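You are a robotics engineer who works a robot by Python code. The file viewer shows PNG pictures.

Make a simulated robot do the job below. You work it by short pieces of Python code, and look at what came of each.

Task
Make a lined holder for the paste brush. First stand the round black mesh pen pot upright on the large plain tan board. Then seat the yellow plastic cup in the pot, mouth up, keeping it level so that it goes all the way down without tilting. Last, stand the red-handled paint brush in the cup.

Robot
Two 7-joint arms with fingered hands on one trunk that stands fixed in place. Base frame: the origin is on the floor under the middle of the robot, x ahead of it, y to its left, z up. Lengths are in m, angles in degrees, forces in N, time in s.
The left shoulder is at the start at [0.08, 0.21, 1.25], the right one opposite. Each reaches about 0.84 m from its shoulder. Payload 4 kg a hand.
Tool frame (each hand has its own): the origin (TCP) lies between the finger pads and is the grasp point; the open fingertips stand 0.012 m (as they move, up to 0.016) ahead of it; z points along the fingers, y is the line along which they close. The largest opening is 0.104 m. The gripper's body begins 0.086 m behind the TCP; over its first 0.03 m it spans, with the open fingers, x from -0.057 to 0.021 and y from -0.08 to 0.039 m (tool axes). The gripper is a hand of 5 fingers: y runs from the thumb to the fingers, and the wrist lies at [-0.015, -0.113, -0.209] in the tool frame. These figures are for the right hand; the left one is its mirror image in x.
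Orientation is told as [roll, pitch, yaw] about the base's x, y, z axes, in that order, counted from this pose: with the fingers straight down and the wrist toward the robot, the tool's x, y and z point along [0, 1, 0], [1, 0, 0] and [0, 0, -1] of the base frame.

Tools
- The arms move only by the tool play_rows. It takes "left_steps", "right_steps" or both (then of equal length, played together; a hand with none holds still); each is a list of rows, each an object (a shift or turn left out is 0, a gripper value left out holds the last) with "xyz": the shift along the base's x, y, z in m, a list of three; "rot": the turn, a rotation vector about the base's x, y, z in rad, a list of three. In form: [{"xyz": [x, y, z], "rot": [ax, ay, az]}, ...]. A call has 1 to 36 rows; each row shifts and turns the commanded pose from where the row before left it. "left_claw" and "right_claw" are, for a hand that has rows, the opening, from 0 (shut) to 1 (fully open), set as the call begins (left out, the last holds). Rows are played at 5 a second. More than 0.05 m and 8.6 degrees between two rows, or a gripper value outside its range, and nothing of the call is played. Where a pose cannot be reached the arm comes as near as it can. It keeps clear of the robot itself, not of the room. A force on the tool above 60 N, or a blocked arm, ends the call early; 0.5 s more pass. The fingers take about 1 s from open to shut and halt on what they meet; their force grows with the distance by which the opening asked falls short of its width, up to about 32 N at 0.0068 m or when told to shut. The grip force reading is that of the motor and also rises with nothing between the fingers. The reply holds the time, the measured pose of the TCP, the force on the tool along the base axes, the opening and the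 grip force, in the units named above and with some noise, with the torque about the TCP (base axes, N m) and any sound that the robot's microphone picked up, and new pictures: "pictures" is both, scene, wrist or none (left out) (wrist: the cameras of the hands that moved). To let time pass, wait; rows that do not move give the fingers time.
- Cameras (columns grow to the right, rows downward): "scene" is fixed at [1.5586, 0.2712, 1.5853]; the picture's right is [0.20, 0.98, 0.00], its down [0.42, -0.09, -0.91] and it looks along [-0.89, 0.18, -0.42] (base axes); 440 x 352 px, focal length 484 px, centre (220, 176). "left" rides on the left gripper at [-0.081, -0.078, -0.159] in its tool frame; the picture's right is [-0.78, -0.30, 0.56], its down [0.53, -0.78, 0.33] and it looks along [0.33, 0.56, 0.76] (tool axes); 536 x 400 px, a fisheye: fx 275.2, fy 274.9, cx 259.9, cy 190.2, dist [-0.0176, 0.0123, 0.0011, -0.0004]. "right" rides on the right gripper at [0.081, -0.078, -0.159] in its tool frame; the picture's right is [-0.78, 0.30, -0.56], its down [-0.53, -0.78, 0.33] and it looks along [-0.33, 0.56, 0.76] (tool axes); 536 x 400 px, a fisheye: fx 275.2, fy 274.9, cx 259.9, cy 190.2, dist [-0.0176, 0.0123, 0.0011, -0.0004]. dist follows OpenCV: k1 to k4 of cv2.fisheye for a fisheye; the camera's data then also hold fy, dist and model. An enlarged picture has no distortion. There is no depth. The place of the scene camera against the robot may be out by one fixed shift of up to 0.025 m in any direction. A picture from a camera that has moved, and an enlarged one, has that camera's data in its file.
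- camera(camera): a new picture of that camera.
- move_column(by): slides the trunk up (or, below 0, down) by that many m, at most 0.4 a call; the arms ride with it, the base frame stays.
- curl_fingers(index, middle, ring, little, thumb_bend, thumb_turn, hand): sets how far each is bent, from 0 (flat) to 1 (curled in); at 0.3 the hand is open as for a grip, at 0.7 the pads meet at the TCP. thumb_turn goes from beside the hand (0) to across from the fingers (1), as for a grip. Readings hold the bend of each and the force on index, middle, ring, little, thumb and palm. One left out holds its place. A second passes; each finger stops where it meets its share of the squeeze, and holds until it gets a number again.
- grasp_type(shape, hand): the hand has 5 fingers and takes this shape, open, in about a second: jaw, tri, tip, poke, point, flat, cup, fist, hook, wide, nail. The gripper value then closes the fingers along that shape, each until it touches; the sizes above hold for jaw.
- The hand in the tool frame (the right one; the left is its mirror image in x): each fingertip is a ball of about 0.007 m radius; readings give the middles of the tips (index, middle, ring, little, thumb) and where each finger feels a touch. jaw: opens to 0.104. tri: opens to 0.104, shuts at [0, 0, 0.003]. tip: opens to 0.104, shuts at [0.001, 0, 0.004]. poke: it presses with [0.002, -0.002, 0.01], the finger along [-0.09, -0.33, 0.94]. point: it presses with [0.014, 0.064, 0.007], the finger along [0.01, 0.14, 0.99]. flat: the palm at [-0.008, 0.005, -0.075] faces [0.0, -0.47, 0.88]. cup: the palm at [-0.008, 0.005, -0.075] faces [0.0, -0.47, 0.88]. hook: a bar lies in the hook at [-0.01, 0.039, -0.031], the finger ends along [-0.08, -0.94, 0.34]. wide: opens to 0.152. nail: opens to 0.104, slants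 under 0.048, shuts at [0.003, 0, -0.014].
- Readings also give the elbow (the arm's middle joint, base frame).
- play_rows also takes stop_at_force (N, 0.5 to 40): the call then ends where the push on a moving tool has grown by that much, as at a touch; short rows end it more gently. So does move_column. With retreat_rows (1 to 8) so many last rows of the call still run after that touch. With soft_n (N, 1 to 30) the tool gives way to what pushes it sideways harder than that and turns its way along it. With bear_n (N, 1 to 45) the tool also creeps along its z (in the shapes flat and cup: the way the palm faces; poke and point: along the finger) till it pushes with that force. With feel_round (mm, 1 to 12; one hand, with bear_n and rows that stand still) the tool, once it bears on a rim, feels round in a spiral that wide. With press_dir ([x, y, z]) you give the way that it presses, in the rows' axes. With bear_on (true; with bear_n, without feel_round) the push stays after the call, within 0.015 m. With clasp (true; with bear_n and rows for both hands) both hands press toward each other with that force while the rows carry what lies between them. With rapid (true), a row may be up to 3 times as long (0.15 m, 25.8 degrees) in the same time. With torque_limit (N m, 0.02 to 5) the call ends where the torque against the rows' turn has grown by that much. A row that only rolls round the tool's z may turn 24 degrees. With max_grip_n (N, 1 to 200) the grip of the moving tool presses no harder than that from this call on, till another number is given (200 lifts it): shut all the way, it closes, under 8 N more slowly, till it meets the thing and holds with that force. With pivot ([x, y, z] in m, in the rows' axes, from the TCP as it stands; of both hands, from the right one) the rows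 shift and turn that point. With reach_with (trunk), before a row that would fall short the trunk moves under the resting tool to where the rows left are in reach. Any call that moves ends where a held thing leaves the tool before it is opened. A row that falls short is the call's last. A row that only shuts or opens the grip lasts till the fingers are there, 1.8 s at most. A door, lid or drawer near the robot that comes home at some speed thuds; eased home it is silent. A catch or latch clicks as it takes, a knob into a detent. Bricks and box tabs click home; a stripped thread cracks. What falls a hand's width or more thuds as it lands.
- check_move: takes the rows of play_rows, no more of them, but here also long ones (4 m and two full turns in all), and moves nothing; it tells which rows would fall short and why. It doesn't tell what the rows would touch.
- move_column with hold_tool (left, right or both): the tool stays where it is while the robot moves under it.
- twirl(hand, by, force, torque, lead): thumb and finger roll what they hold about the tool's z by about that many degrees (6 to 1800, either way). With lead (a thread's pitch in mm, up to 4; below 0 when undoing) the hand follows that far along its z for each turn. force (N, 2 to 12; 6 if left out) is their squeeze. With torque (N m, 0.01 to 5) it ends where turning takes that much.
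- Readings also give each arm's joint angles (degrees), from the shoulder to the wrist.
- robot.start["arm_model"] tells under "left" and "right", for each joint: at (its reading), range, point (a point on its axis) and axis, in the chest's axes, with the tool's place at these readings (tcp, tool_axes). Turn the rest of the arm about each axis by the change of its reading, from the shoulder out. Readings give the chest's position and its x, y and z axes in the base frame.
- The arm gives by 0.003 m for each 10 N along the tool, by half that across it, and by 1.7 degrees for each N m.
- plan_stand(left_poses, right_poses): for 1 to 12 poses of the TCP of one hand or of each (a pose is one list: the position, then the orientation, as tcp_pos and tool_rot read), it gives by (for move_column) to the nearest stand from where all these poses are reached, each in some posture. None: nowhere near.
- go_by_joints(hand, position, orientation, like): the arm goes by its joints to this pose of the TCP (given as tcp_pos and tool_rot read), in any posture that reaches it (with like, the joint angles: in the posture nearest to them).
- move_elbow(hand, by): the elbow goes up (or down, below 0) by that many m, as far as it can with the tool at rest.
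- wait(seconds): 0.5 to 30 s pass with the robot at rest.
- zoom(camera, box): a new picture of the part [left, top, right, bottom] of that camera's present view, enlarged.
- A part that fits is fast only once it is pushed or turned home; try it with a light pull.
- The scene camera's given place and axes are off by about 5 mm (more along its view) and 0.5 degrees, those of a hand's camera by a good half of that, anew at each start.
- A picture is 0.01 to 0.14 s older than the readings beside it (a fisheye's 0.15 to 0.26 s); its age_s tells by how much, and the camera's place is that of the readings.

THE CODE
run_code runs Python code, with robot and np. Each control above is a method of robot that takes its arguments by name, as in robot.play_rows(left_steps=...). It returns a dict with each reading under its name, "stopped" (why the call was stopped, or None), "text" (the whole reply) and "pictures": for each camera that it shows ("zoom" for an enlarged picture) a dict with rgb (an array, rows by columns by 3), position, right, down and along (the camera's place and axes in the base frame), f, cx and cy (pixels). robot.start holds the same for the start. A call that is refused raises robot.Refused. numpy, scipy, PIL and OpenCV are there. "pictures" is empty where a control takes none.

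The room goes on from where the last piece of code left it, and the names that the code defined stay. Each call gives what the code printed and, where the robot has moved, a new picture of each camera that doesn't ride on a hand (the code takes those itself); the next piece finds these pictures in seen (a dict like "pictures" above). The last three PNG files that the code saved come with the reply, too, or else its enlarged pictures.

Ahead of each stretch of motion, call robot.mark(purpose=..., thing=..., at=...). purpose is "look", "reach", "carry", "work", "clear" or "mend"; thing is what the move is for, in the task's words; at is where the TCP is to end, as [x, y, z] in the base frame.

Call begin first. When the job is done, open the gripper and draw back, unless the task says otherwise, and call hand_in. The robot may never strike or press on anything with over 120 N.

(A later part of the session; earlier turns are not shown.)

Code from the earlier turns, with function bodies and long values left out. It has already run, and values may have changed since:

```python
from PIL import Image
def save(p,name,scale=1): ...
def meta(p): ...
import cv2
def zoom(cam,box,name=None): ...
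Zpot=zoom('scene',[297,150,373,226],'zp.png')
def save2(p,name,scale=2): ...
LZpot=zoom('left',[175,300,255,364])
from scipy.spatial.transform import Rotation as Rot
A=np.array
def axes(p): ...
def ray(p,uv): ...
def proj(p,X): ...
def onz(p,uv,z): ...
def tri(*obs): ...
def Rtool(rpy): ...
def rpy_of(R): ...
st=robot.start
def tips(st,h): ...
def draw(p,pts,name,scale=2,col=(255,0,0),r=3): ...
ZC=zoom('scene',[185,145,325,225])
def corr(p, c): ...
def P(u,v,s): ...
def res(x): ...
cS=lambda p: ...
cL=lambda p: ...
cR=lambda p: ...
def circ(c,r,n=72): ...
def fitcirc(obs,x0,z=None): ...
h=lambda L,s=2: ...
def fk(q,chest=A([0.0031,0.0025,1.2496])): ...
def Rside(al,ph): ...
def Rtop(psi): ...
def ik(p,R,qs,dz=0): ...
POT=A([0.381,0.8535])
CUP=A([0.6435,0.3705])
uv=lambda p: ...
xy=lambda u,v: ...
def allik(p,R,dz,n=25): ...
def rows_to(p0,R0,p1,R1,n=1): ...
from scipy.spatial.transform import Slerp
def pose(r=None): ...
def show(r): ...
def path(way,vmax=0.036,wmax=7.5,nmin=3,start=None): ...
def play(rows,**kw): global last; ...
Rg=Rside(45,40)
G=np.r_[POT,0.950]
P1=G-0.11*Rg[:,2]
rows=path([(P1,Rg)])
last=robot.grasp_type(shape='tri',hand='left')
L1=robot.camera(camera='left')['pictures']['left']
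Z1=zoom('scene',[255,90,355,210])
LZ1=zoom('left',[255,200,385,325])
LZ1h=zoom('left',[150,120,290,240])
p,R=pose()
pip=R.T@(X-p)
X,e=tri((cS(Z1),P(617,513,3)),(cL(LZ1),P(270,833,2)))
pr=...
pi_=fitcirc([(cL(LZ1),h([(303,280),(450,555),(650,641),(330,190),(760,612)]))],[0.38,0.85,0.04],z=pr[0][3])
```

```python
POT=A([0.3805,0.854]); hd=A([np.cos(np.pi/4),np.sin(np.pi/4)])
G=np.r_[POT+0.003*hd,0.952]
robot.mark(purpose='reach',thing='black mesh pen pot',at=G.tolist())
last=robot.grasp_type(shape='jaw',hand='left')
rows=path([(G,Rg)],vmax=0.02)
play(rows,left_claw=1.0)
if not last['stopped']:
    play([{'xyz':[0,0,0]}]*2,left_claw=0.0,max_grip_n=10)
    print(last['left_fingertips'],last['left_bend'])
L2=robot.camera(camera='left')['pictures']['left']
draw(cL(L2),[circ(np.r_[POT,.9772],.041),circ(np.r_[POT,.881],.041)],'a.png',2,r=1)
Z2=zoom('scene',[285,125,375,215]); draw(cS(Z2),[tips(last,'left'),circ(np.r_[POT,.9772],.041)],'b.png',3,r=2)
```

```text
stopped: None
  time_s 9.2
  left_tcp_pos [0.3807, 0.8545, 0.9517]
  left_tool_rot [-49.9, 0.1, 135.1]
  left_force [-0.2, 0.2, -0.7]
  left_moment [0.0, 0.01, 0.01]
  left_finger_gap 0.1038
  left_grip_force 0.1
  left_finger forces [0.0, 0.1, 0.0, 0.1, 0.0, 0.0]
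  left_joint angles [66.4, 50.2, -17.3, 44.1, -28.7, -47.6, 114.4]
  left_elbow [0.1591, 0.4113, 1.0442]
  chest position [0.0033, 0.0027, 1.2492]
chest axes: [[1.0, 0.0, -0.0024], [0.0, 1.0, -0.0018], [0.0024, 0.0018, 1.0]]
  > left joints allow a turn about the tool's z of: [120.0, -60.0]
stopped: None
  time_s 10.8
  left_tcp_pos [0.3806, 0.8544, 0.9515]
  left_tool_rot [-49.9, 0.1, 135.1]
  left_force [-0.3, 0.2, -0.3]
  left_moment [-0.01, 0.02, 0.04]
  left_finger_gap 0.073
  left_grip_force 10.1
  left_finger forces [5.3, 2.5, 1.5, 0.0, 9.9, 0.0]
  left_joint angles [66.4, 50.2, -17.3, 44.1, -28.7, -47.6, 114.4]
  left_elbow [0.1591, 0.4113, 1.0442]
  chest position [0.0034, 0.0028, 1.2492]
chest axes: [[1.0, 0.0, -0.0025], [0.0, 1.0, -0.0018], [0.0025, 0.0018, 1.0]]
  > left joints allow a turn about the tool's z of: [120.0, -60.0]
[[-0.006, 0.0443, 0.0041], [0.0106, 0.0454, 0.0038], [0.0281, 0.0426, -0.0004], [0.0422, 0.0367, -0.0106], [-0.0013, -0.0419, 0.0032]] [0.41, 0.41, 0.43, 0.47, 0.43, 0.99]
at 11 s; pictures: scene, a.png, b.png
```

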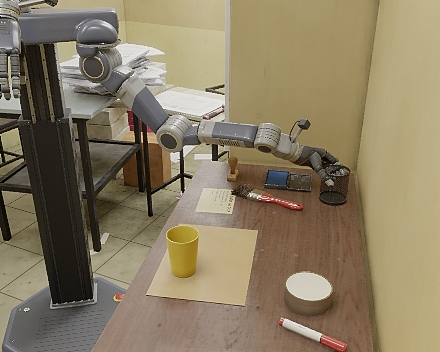

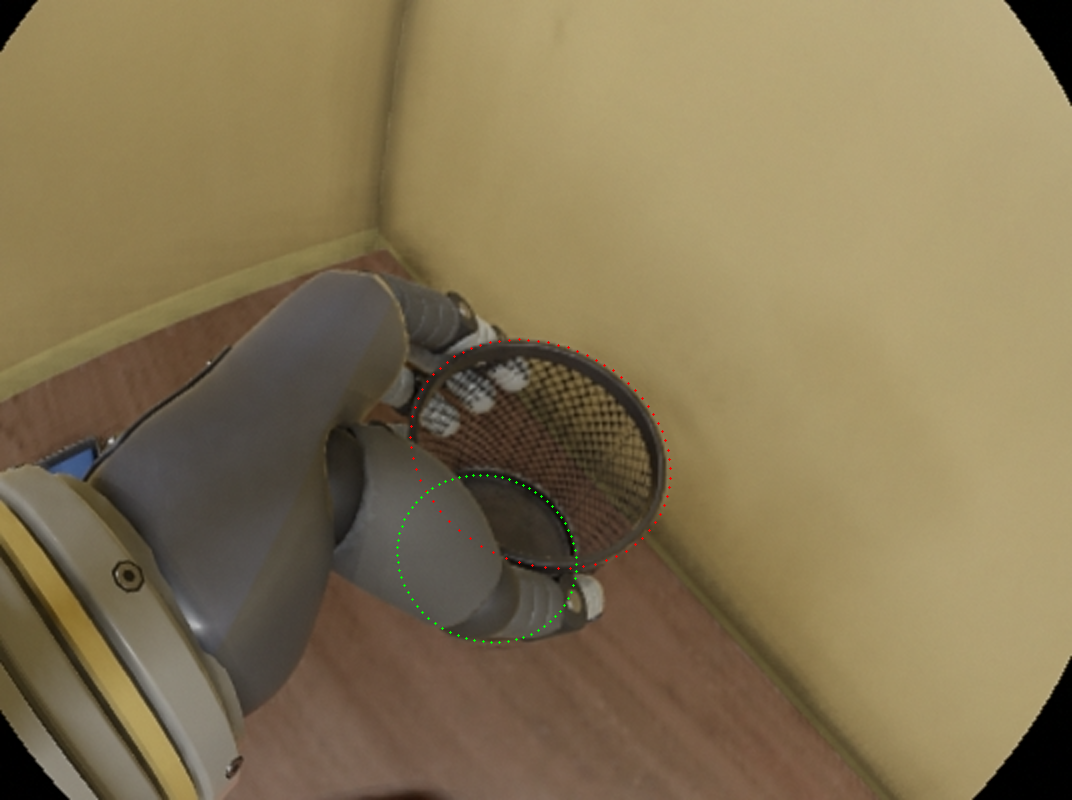

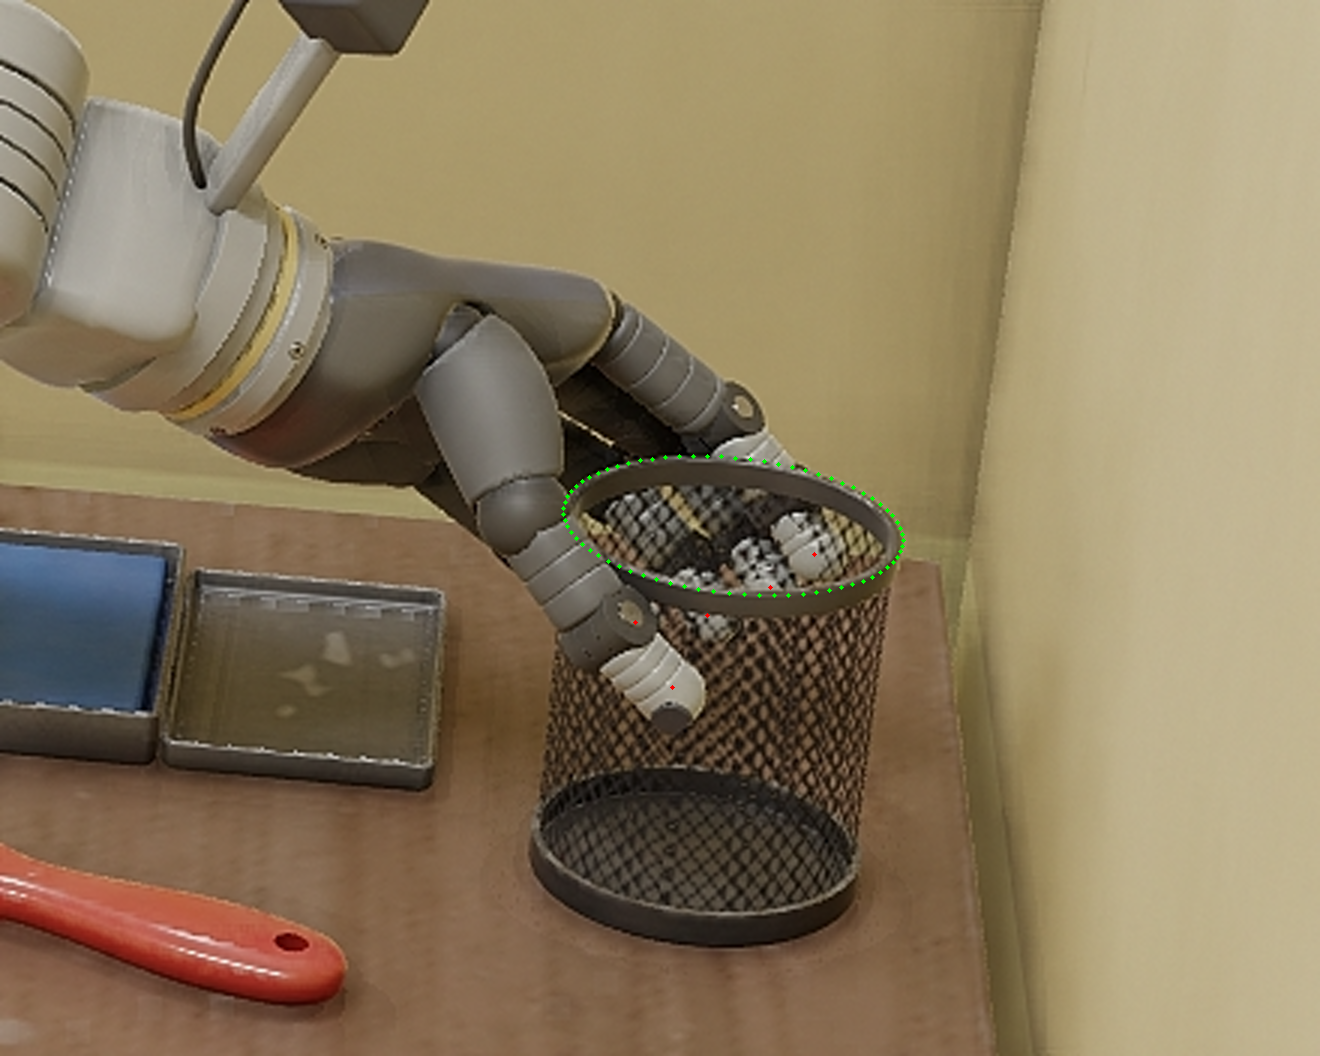

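```python
PLACE=xy(0.355,0.66); print(PLACE)
p,R=pose(); Rp=Rside(20,40)
way=[(p+[0.002,-0.008,0.045],R),(np.r_[p[:2]*0.5+PLACE*0.5,1.025],Rside(33,40)),(np.r_[PLACE+[-0.004,0.008],0.995],Rp),(np.r_[PLACE,0.962],Rp)]
rows=path(way,vmax=0.034); print(len(rows),robot.check_move(left_steps=rows)['text'])
robot.mark(purpose='carry',thing='black mesh pen pot',at=np.r_[PLACE,0.954].tolist())
play(rows)
L3=robot.camera(camera='left')['pictures']['left']
p,R=pose()
draw(cL(L3),[circ(np.r_[p[:2],p[2]+.0257],.041),circ(np.r_[p[:2],p[2]-.0705],.041),circ(np.r_[CUP,.983],.037)],'a.png',2,r=1)
Z3=zoom('scene',[150,185,280,305]); draw(cS(Z3),[tips(last,'left'),circ(np.r_[p[:2],p[2]+.0257],.041),circ(np.r_[p[:2],p[2]-.0705],.041)],'b.png',3,r=2)
```

```text
[0.5684 0.4884]
17 every row is in reach
left fingertips at the last pose, as now bent (base frame): [[0.561, 0.533, 0.966], [0.55, 0.53, 0.953], [0.538, 0.524, 0.942], [0.524, 0.512, 0.938], [0.587, 0.45, 0.962]]
stopped: stopped in row 12 (left hand): the held thing left the tool; the commanded pose is now the measured one
  time_s 13.7
  left_tcp_pos [0.5073, 0.613, 1.0234]
  left_tool_rot [-49.7, -0.4, 119.1]
  left_force [-0.6, 0.8, -0.1]
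  left_moment [0.02, -0.01, 0.0]
  left_finger_gap 0.0412
  left_grip_force 0.1
  left_finger forces [0.0, 0.0, 0.0, 0.0, 0.0, 0.1]
  left_joint angles [50.8, 34.5, -25.1, 86.3, -28.3, -76.0, 108.6]
  left_elbow [0.1713, 0.3364, 0.9916]
  chest position [0.0026, 0.0019, 1.2501]
stopped in row 12 (left hand): the held thing left the tool; the commanded pose is now the measured one
  > left joints allow a turn about the tool's z of: [200.0, -170.0]
  > stopped in row 12 (left hand): the held thing left the tool; the commanded pose is now the measured one
at 15 s; pictures: scene, a.png, b.png
```

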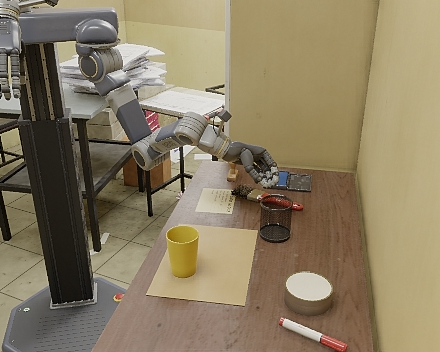

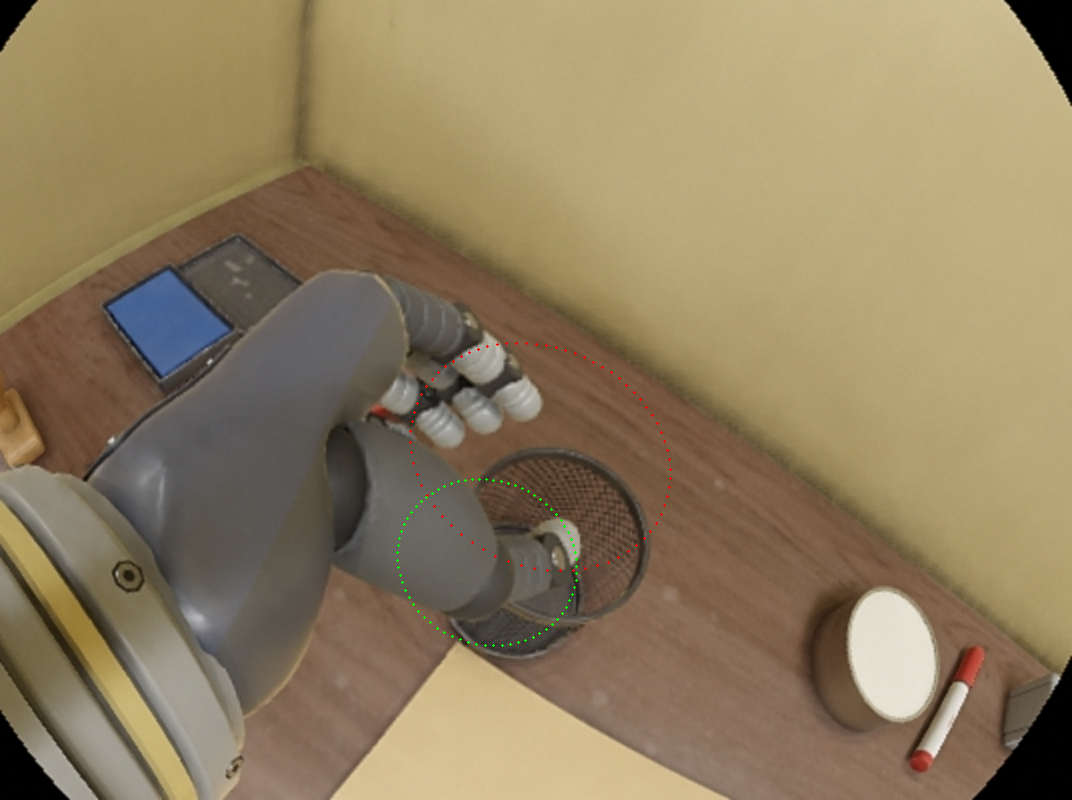

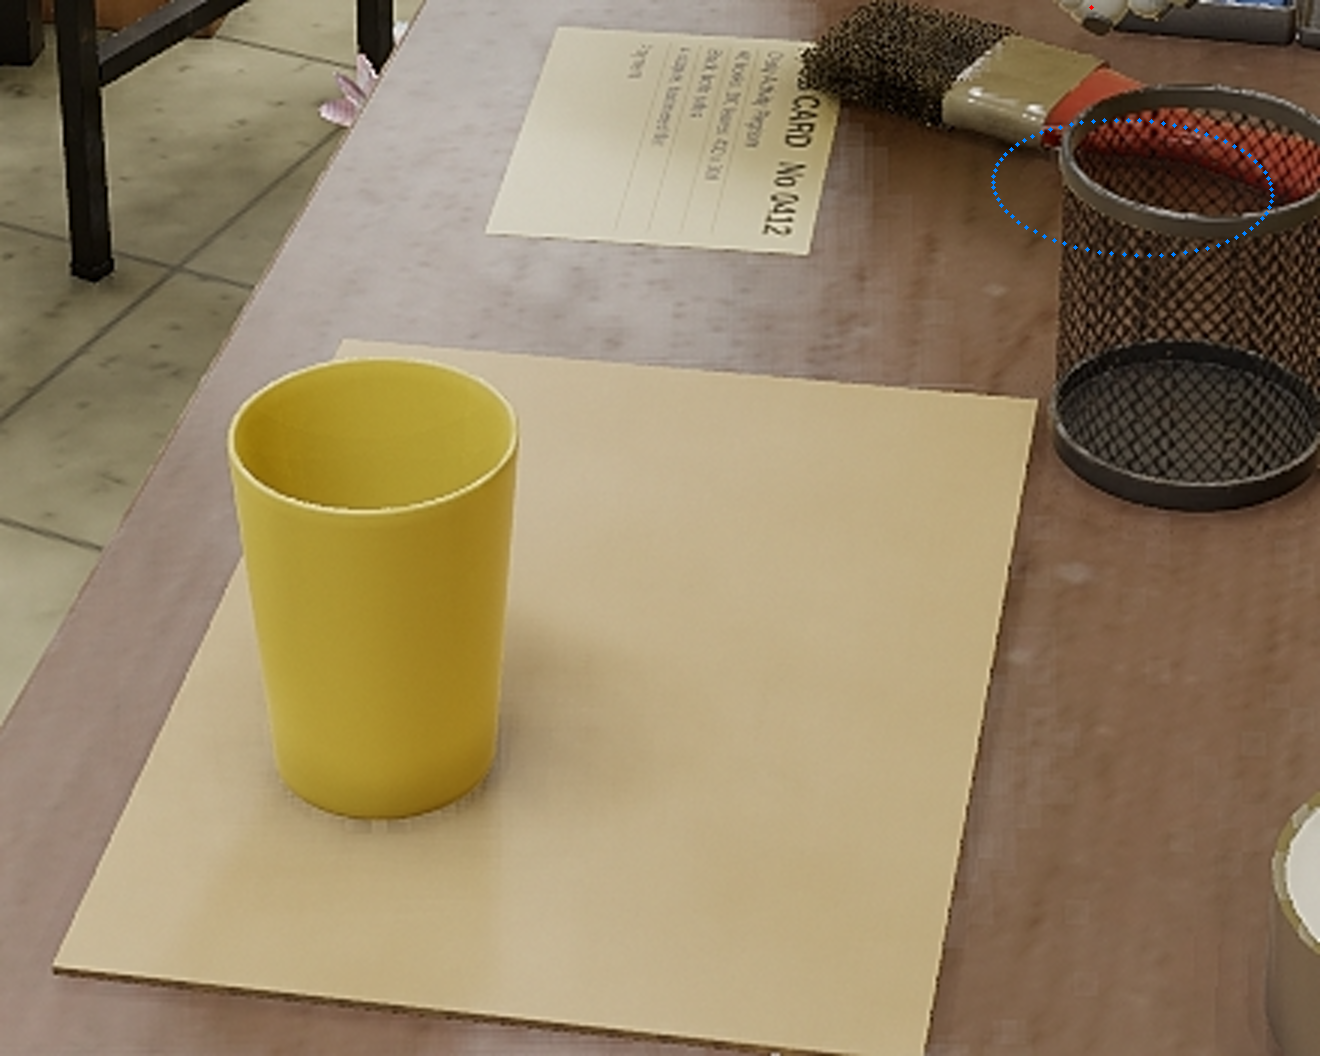

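```python
print(last['text'][-900:])
Z4=zoom('scene',[240,180,315,250]); save(Z4,'a.png',3)
LZ3=zoom('left',[215,215,335,335]); save(LZ3,'b.png',2)
Z5=zoom('scene',[185,145,325,225]); 
Image.fromarray(np.vstack([cv2.resize(ZC['rgb'],None,fx=2,fy=2),cv2.resize(Z5['rgb'],None,fx=2,fy=2)])).save('c.png')
```

```text
0.3364, 0.9916]
right_tcp_pos: [0.4561, 0.0454, 1.2855]
right_tool_rot: [-0.2, 0.0, 0.1]
right_force: [0.6, 0.0, -1.0]
right_moment: [0.0, 0.0, 0.0]
right_finger_gap: 0.1037
right_grip_force: 0.0
right_shape: jaw
right_bend: [0.3, 0.3, 0.3, 0.3, 0.3, 0.97]
right_finger forces: [0.1, 0.1, 0.0, 0.1, 0.1, 0.0]
right_fingertips: [[0.0064, 0.058, 0.0034], [-0.0108, 0.059, 0.004], [-0.0278, 0.0591, 0.0001], [-0.0438, 0.0571, -0.0191], [0.0002, -0.059, 0.0021]]
right_joint angles: [0.4, 110.2, -59.7, 81.0, 66.4, -115.5, 70.7]
right_elbow: [0.3651, -0.2285, 1.3465]
left joints allow a turn about the tool's z of: [200.0, -170.0]
trunk travel left (down, up): [-0.626, 0.214]
chest position: [0.0026, 0.0019, 1.2501]
chest axes: [[1.0, -0.0001, -0.0022], [0.0, 1.0, -0.0021], [0.0022, 0.0021, 1.0]]
stopped in row 12 (left hand): the held thing left the tool; the commanded pose is now the measured one
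at 15 s; pictures: a.png, b.png, c.png
```

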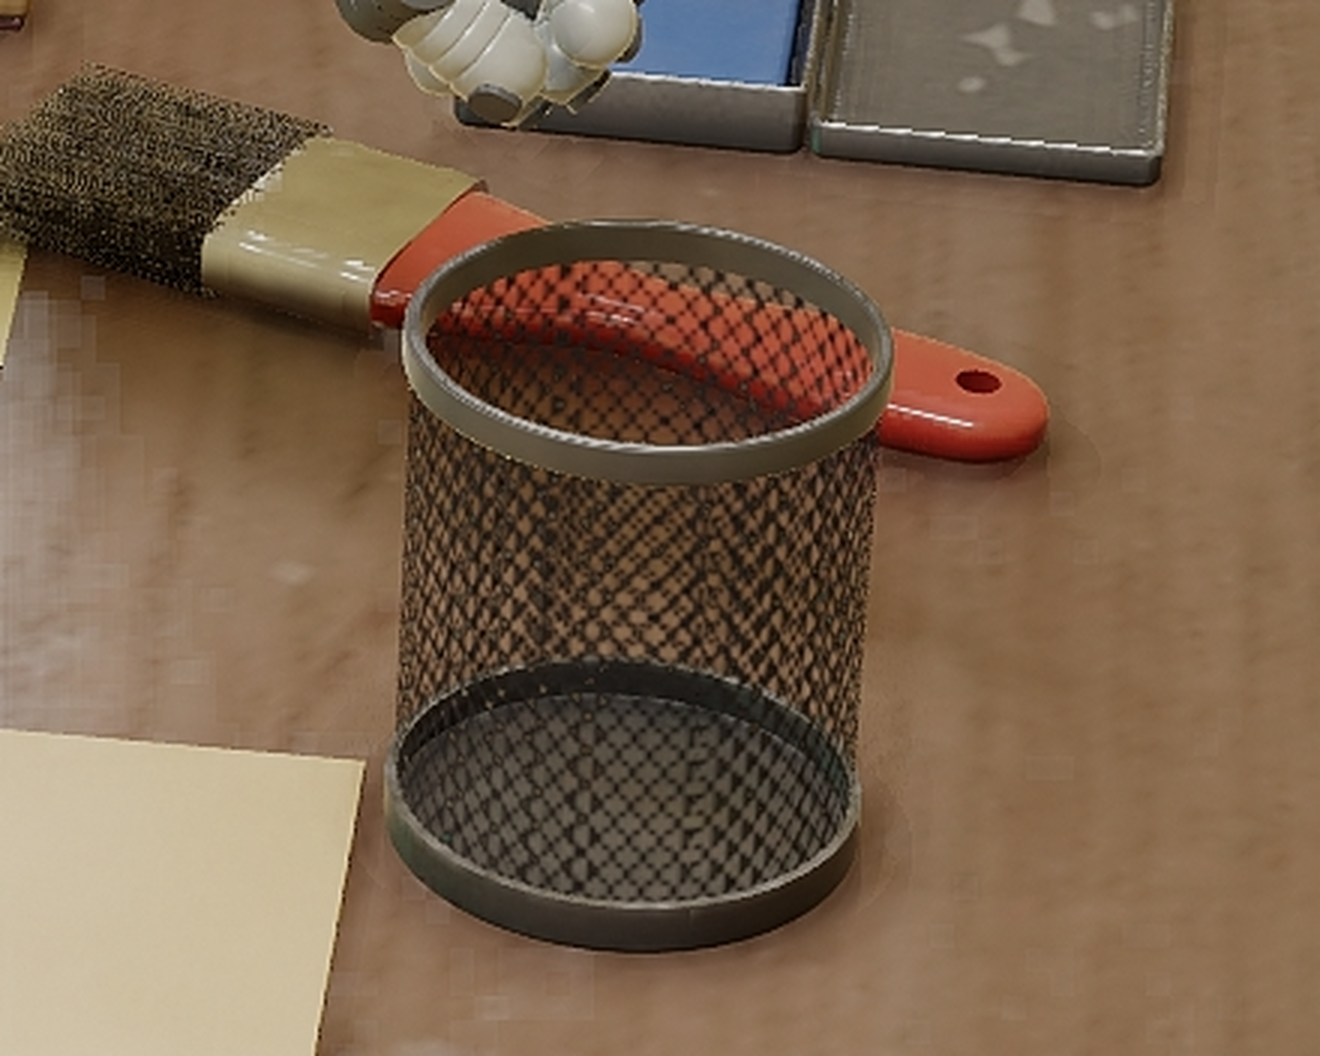

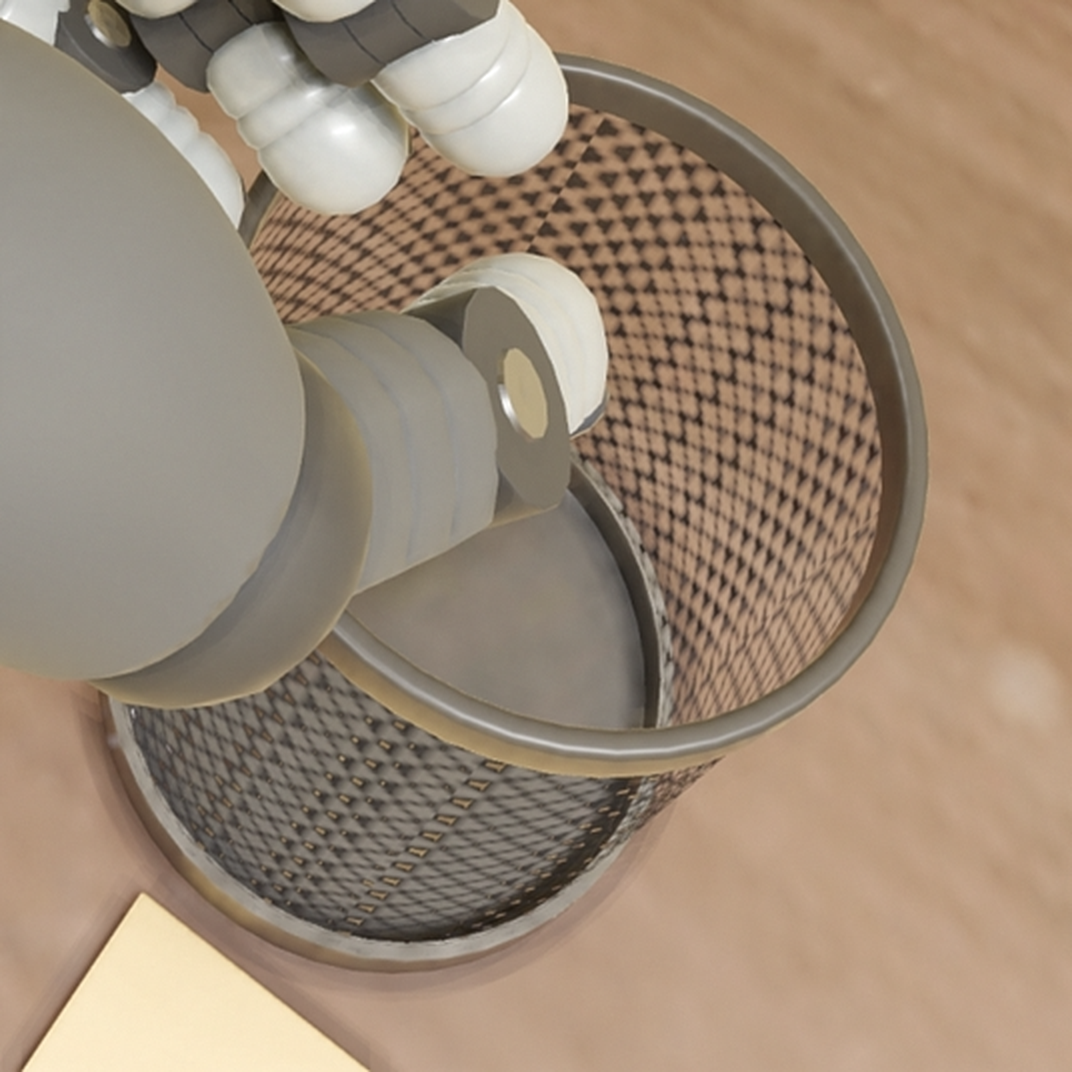

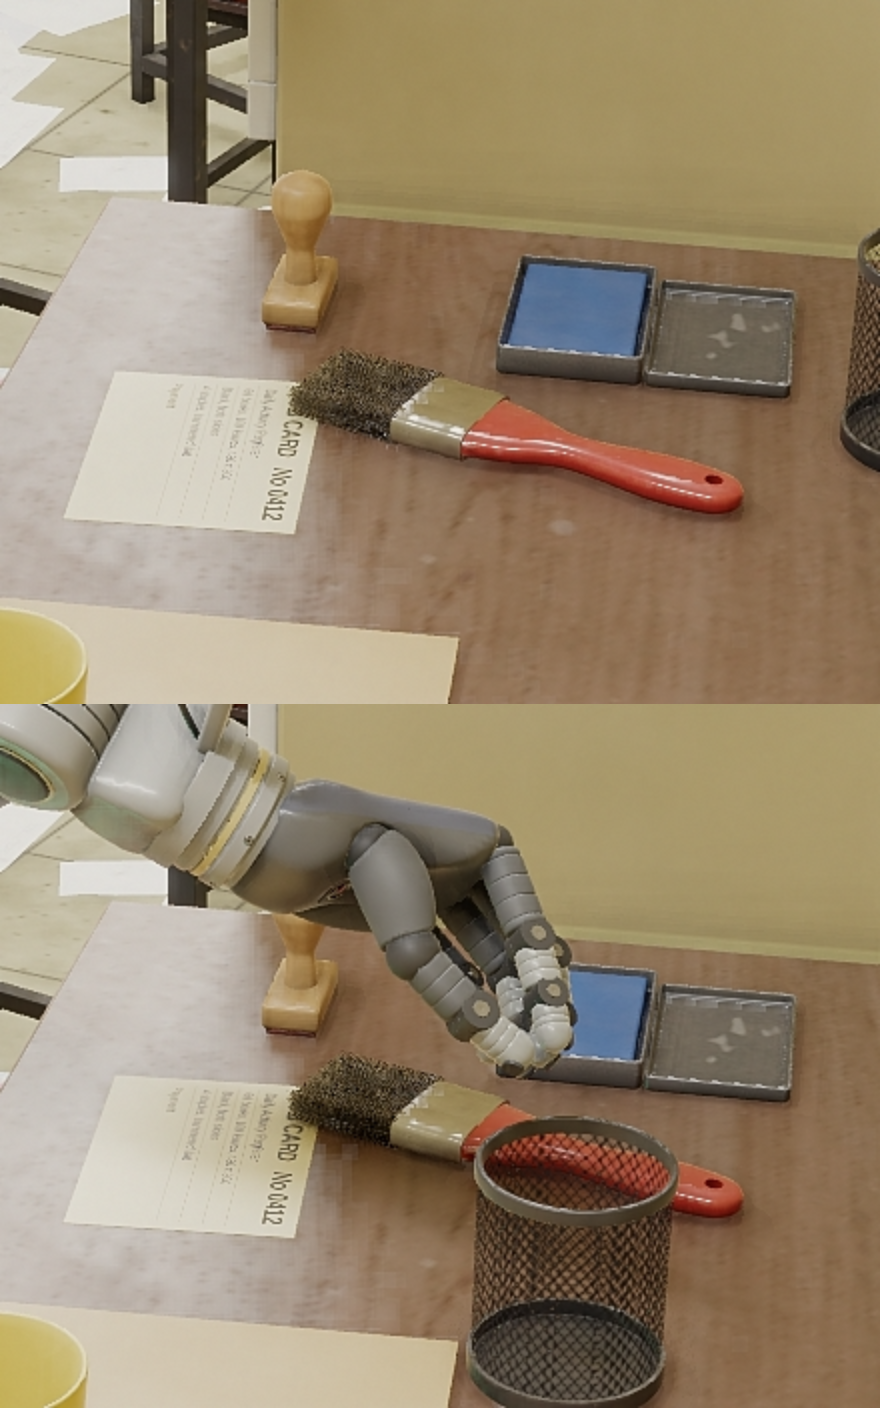

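```python
pr=fitcirc([(cS(Z4),h([(403,325),(895,355),(640,219),(500,240),(800,252)],3)),(cL(LZ3),h([(580,54),(700,98),(820,197),(900,330),(929,470),(890,625),(790,715)]))],[0.52,0.63,0.041,0.977]);print('pot rim',pr)
pb=fitcirc([(cS(Z4),h([(630,951),(450,905),(800,905),(540,942)],3)),(cL(LZ3),h([(390,970),(250,925),(160,835)]))],[0.52,0.63,0.041],z=0.8805);print('pot base',pb)
POT=(pr[0][:2]+pb[0][:2])/2; print(POT)
Rg=Rtop(100)
p,R=pose(); pre=np.r_[POT,1.012]
rows=path([(np.r_[(p[:2]+POT)/2,1.03],Rot.from_rotvec(0.6*Rot.from_matrix(Rg@R.T).as_rotvec()).as_matrix()@R),(pre,Rg)]); print(len(rows),robot.check_move(left_steps=rows)['text'])
```

```text
pot rim (array([0.5342, 0.6247, 0.0413, 0.9765]), array([-0.7,  0.4,  0.7, -0.1,  0.7,  0.5,  0.4, -0.9, -1.4,  0.5,  2.5,
       -1.7]))
pot base (array([0.5349, 0.623 , 0.0388]), array([-0.1, -0.3,  0.1,  0.1,  0.3, -0.3,  0.2]))
[0.5345 0.6239]
10 every row is in reach
left fingertips at the last pose, as now bent (base frame): [[0.54, 0.628, 1.008], [0.522, 0.63, 1.008], [0.505, 0.629, 1.012], [0.49, 0.63, 1.024], [0.538, 0.612, 1.009]]
at 15 s; pictures: scene
```

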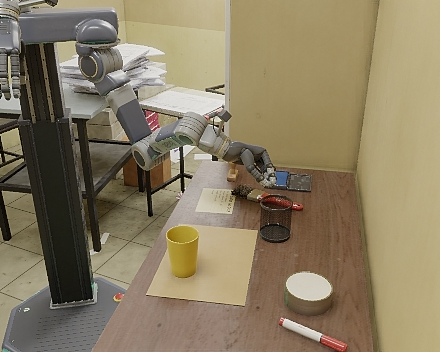

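```python
POT=A([0.5342,0.6243])
robot.mark(purpose='mend',thing='black mesh pen pot',at=np.r_[POT,0.965].tolist())
last=robot.grasp_type(shape='tri',hand='left')
p,R=pose(); pre=np.r_[POT,1.003]
rows=path([(np.r_[(p[:2]+POT)/2,1.025],Rot.from_rotvec(0.6*Rot.from_matrix(Rg@R.T).as_rotvec()).as_matrix()@R),(pre,Rg)])
play(rows,left_claw=1.0)
LZ4=zoom('left',[190,150,350,345]); draw(cL(LZ4),[circ(np.r_[POT,.9768],.0413),circ(np.r_[POT,.881],.041),tips(last,'left')],'a.png',2,r=2)
Z6=zoom('scene',[235,150,315,250]); draw(cS(Z6),[tips(last,'left'),circ(np.r_[POT,.9768],.0413)],'b.png',3,r=2)
print(tips(last,'left'))
```

```text
stopped: None
  time_s 18.5
  left_tcp_pos [0.5335, 0.6236, 1.0031]
  left_tool_rot [-0.1, 0.1, 100.2]
  left_force [-0.8, 0.5, 0.0]
  left_moment [0.02, -0.02, 0.02]
  left_finger_gap 0.1031
  left_grip_force 0.0
  left_finger forces [0.0, 0.1, 0.0, 0.1, 0.0, 0.0]
  left_joint angles [42.4, 67.2, -26.1, 42.3, -10.6, -94.0, 69.5]
  left_elbow [0.2725, 0.3969, 1.1162]
  chest position [0.0042, 0.0017, 1.2509]
chest axes: [[1.0, 0.0, -0.0032], [0.0, 1.0, -0.0015], [0.0032, 0.0015, 1.0]]
  > left joints allow a turn about the tool's z of: [120.0, -20.0]
[[0.5316 0.6829 0.9998]
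 [0.5141 0.6801 0.999 ]
 [0.5114 0.6114 1.0588]
 [0.4995 0.6091 1.0651]
 [0.544  0.5647 1.0009]]
at 19 s; pictures: scene, a.png, b.png
```

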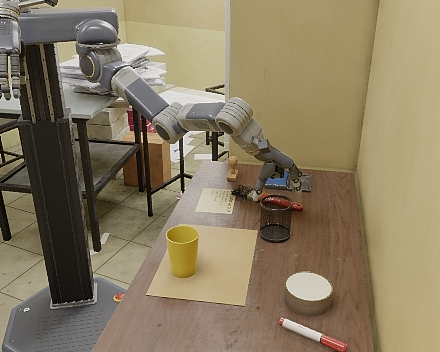

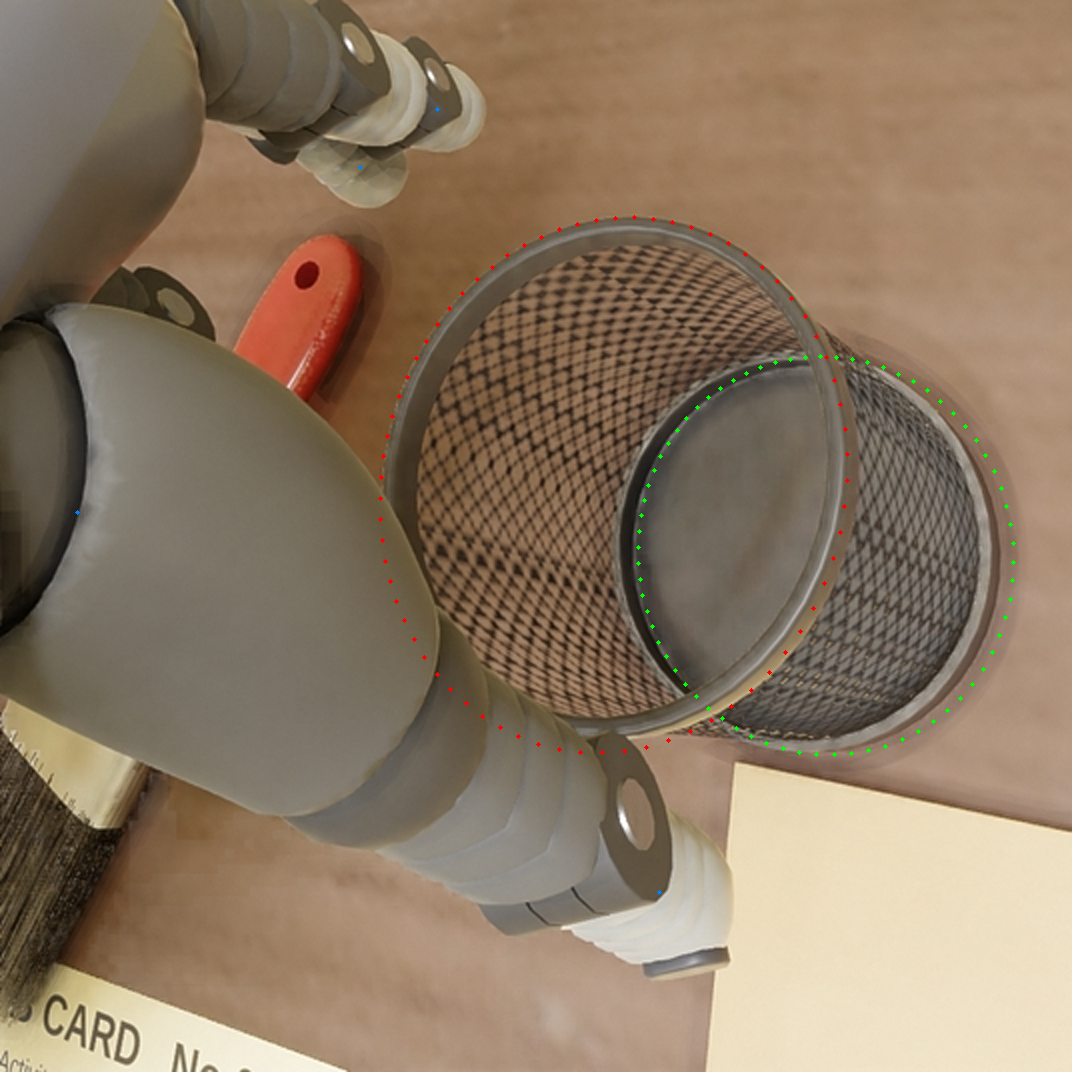

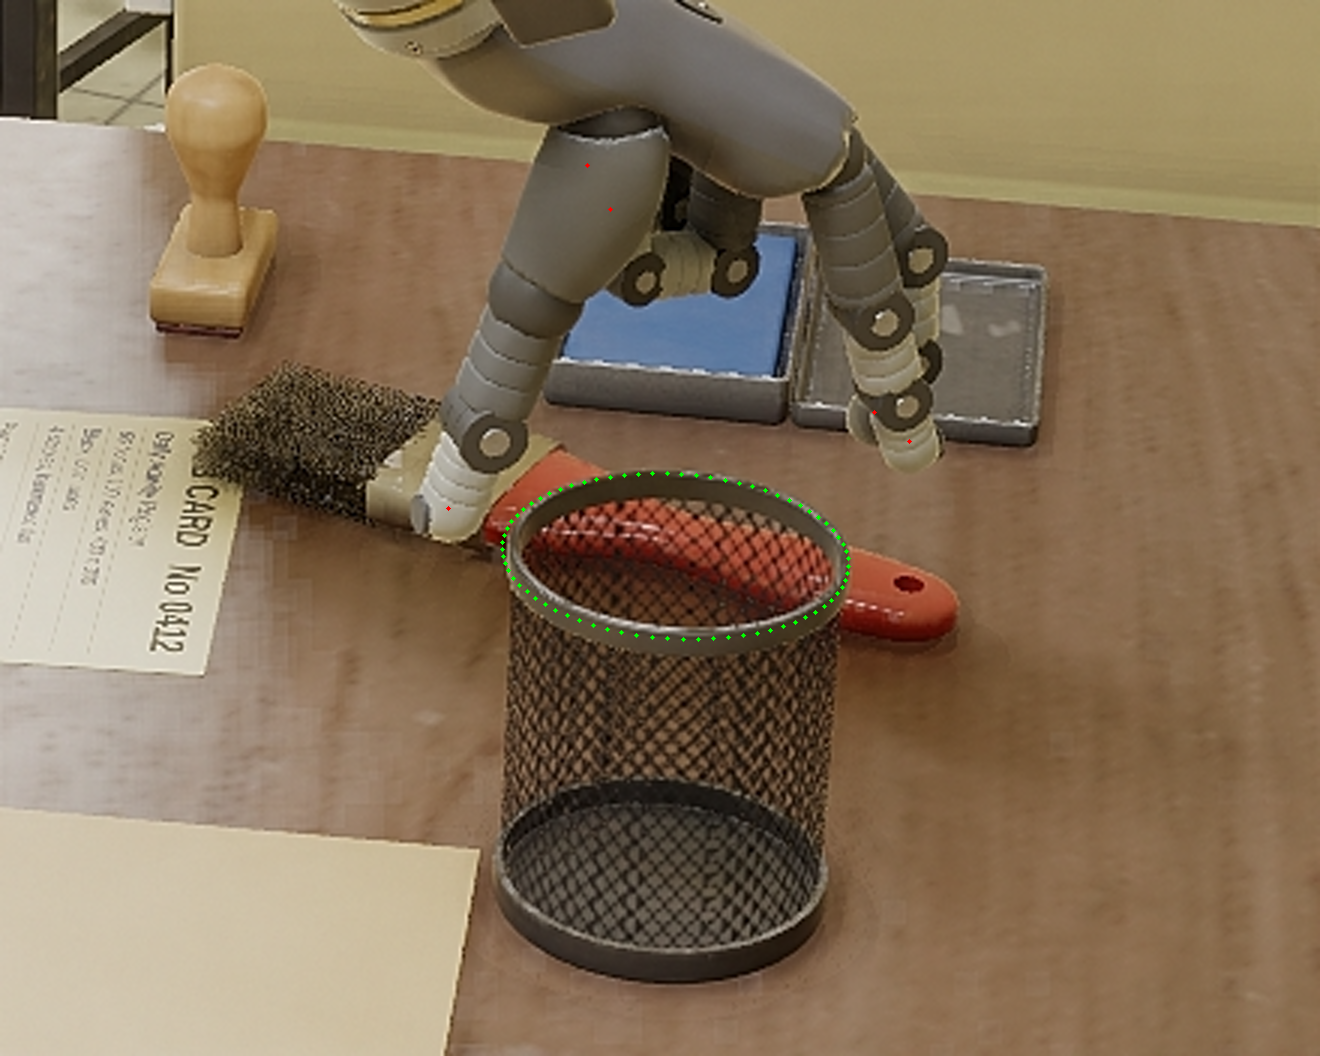

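```python
POT=A([0.534,0.6248])
play(path([(np.r_[POT,0.967],Rg)],vmax=0.014))
if not last['stopped']:
    play([{'xyz':[0,0,0]}]*2,left_claw=0.0,max_grip_n=10)
    print(last['left_fingertips'],last['left_bend'])
LZ5=zoom('left',[190,150,350,345]); draw(cL(LZ5),[circ(np.r_[POT,.977],.0403),circ(np.r_[POT,.881],.040),tips(last,'left')],'a.png',2,r=2)
Z7=zoom('scene',[240,170,310,245]); draw(cS(Z7),[tips(last,'left'),circ(np.r_[POT,.977],.0403)],'b.png',3,r=2)
print([l for l in last['text'].splitlines() if l.startswith('left')])
```

```text
stopped: None
  time_s 20.0
  left_tcp_pos [0.534, 0.6268, 0.9673]
  left_tool_rot [-0.1, 0.0, 99.6]
  left_force [0.2, -0.2, -0.8]
  left_moment [0.0, 0.0, 0.0]
  left_finger_gap 0.1031
  left_grip_force 0.0
  left_finger forces [0.1, 0.1, 0.0, 0.1, 0.1, 0.1]
  left_joint angles [42.3, 64.1, -26.3, 40.5, -11.5, -89.4, 71.2]
  left_elbow [0.2684, 0.391, 1.1049]
  chest position [0.0041, 0.0017, 1.2509]
chest axes: [[1.0, 0.0, -0.003], [0.0, 1.0, -0.0014], [0.003, 0.0014, 1.0]]
  > left joints allow a turn about the tool's z of: [120.0, -20.0]
stopped: None
  time_s 22.3
  left_tcp_pos [0.5339, 0.6271, 0.9676]
  left_tool_rot [-0.1, 0.0, 99.6]
  left_force [0.5, 0.3, 0.5]
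  left_moment [-0.05, 0.02, -0.02]
  left_finger_gap 0.0804
  left_grip_force 9.2
  left_finger forces [4.9, 4.9, 0.0, 0.1, 9.3, 0.0]
  left_joint angles [42.3, 64.2, -26.3, 40.4, -11.5, -89.5, 71.2]
  left_elbow [0.2684, 0.391, 1.1049]
  chest position [0.0041, 0.0018, 1.2509]
chest axes: [[1.0, 0.0, -0.003], [0.0, 1.0, -0.0015], [0.003, 0.0015, 1.0]]
  > left joints allow a turn about the tool's z of: [120.0, -20.0]
[[-0.0087, 0.0491, 0.0055], [0.0092, 0.0433, 0.0037], [0.0241, -0.0083, -0.0611], [0.0357, -0.008, -0.0677], [-0.0002, -0.0424, 0.0024]] [0.35, 0.42, 0.99, 1.0, 0.42, 0.99]
['left_tcp_pos: [0.5339, 0.6271, 0.9676]', 'left_tool_rot: [-0.1, 0.0, 99.6]', 'left_force: [0.5, 0.3, 0.5]', 'left_mean force: [0.19, 0.2, 0.24]', 'left_moment: [-0.05, 0.02, -0.02]', 'left_finger_gap: 0.0804', 'left_grip_force: 9.2', 'left_shape: tri', 'left_bend: [0.35, 0.42, 0.99, 1.0, 0.42, 0.99]', 'left_finger forces: [4.9, 4.9, 0.0, 0.1, 9.3, 0.0]', 'left_fingertips: [[-0.0087, 0.0491, 0.0055], [0.0092, 0.0433, 0.0037], [0.0241, -0.0083, -0.0611], [0.0357, -0.008, -0.0677], [-0.0002, -0.0424, 0.0024]]', 'left_touch: [[-0.0068, 0.0398, -0.0108], [0.0088, 0.0395, 0.0045], -, -, [0.0006, -0.0384, 0.0033]]', 'left_joint angles: [42.3, 64.2, -26.3, 40.4, -11.5, -89.5, 71.2]', 'left_elbow: [0.2684, 0.391, 1.1049]', "left joints allow a turn about the tool's z of: [120.0, -20.0]"]
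at 22 s; pictures: scene, a.png, b.png
```

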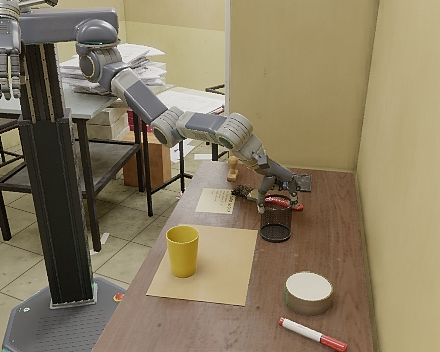

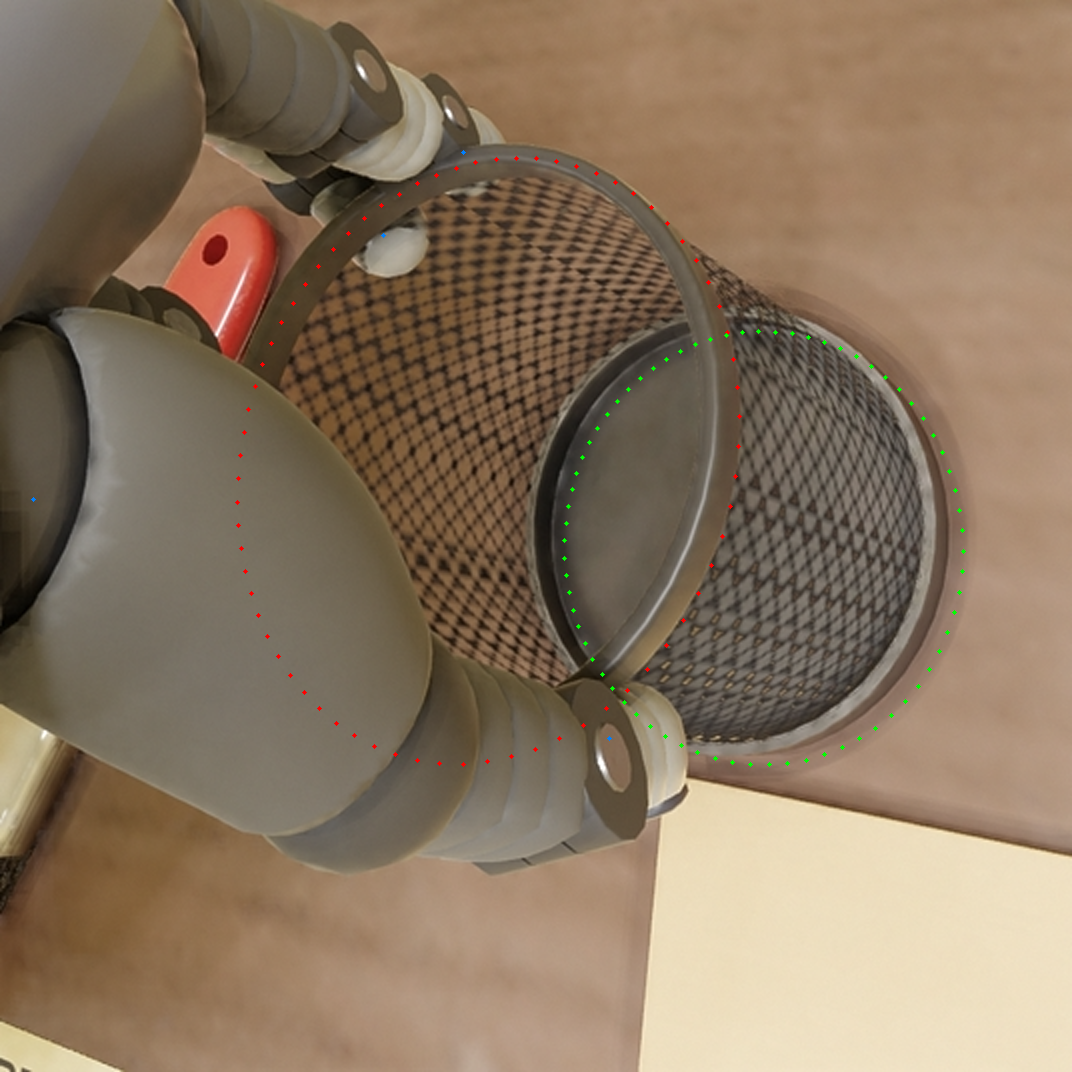

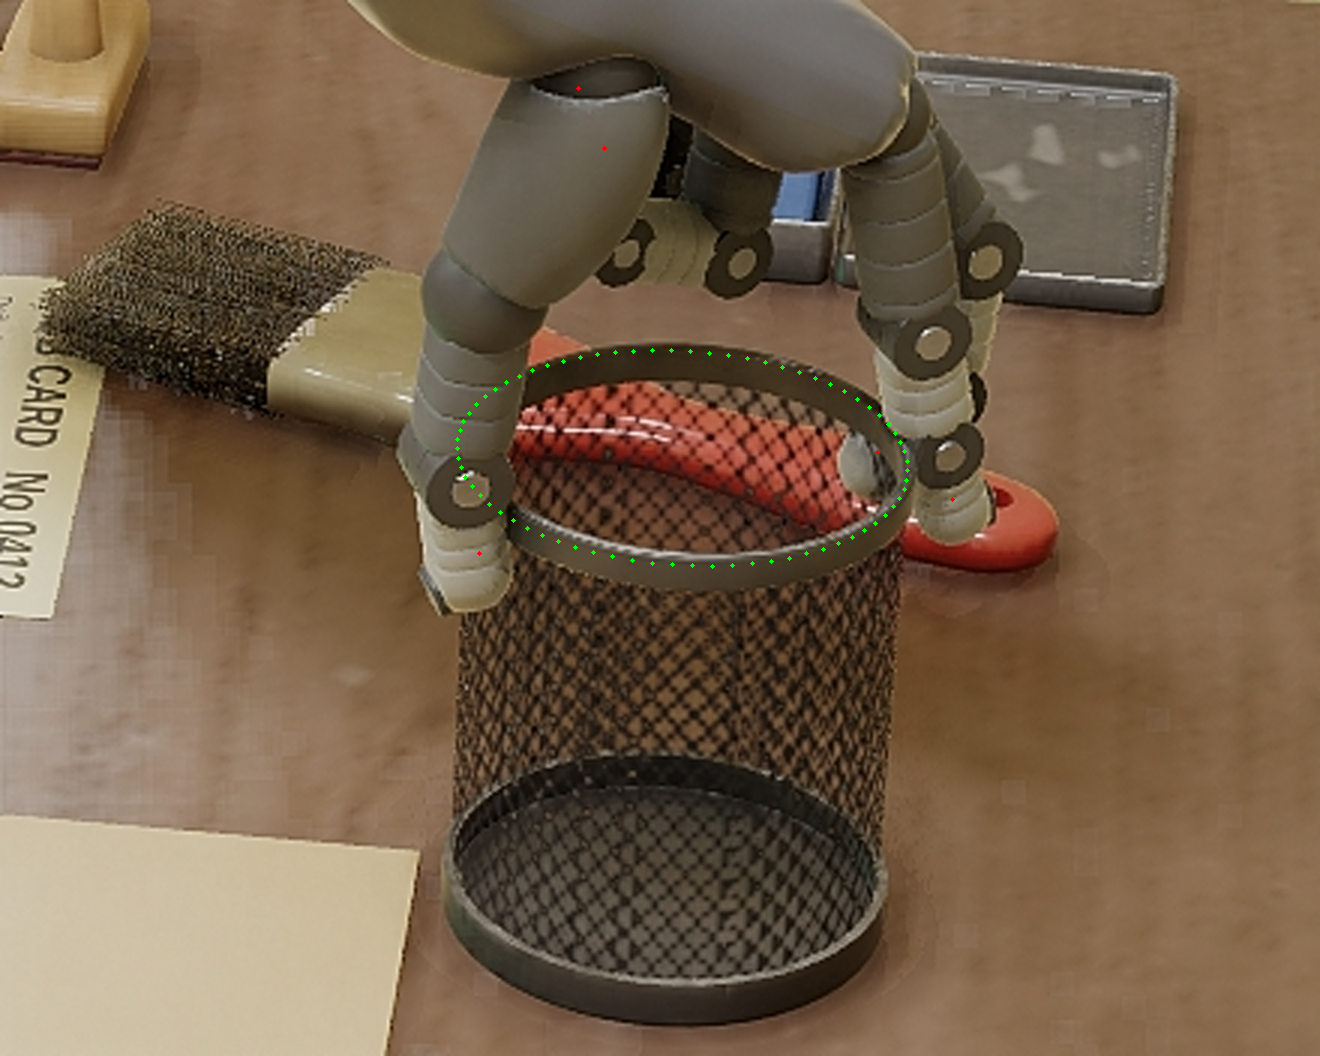

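```python
p,R=pose(); Rp=Rtop(85); z0=p[2]
way=[(p+[0.001,-0.004,0.018],R),(np.r_[(p[:2]+PLACE)/2,z0+0.022],Rtop(92)),(np.r_[PLACE,z0+0.009],Rp)]
rows=path(way,vmax=0.022); print(len(rows))
robot.mark(purpose='carry',thing='black mesh pen pot',at=np.r_[PLACE,z0+0.002].tolist())
play(rows); print(last['left_fingertips'],last['left_touch'])
p,R=pose()
LZ6=zoom('left',[190,150,350,345]); draw(cL(LZ6),[circ(p+[0,0,.0095],.0403),circ(p+[0,0,-.0865],.040),tips(last,'left')],'a.png',2,r=2)
Z8=zoom('scene',[180,180,270,270]); draw(cS(Z8),[circ(p+[0,0,.0095],.0403),circ(p+[0,0,-.0865],.040)],'b.png',3,r=2)
```

```text
10
stopped: None
  time_s 24.6
  left_tcp_pos [0.5694, 0.487, 0.9763]
  left_tool_rot [0.1, 0.1, 85.4]
  left_force [-0.2, 0.5, -1.0]
  left_moment [0.01, -0.01, -0.01]
  left_finger_gap 0.0804
  left_grip_force 10.3
  left_finger forces [4.4, 4.8, 0.0, 0.1, 9.3, 0.1]
  left_joint angles [34.9, 55.2, -30.7, 61.7, -10.3, -100.1, 69.1]
  left_elbow [0.2675, 0.3549, 1.065]
  chest position [0.0032, 0.0018, 1.2507]
chest axes: [[1.0, 0.0, -0.0031], [0.0, 1.0, -0.0012], [0.0031, 0.0012, 1.0]]
  > left joints allow a turn about the tool's z of: [150.0, -50.0]
[[-0.0078, 0.0501, 0.006], [0.0092, 0.0433, 0.0037], [0.0251, -0.0048, -0.0644], [0.037, -0.005, -0.0701], [-0.0006, -0.0438, 0.0031]] [[-0.0066, 0.0378, -0.0116], [0.0084, 0.0388, 0.0048], None, None, [0.0, -0.0376, 0.0029]]
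at 25 s; pictures: scene, a.png, b.png
```

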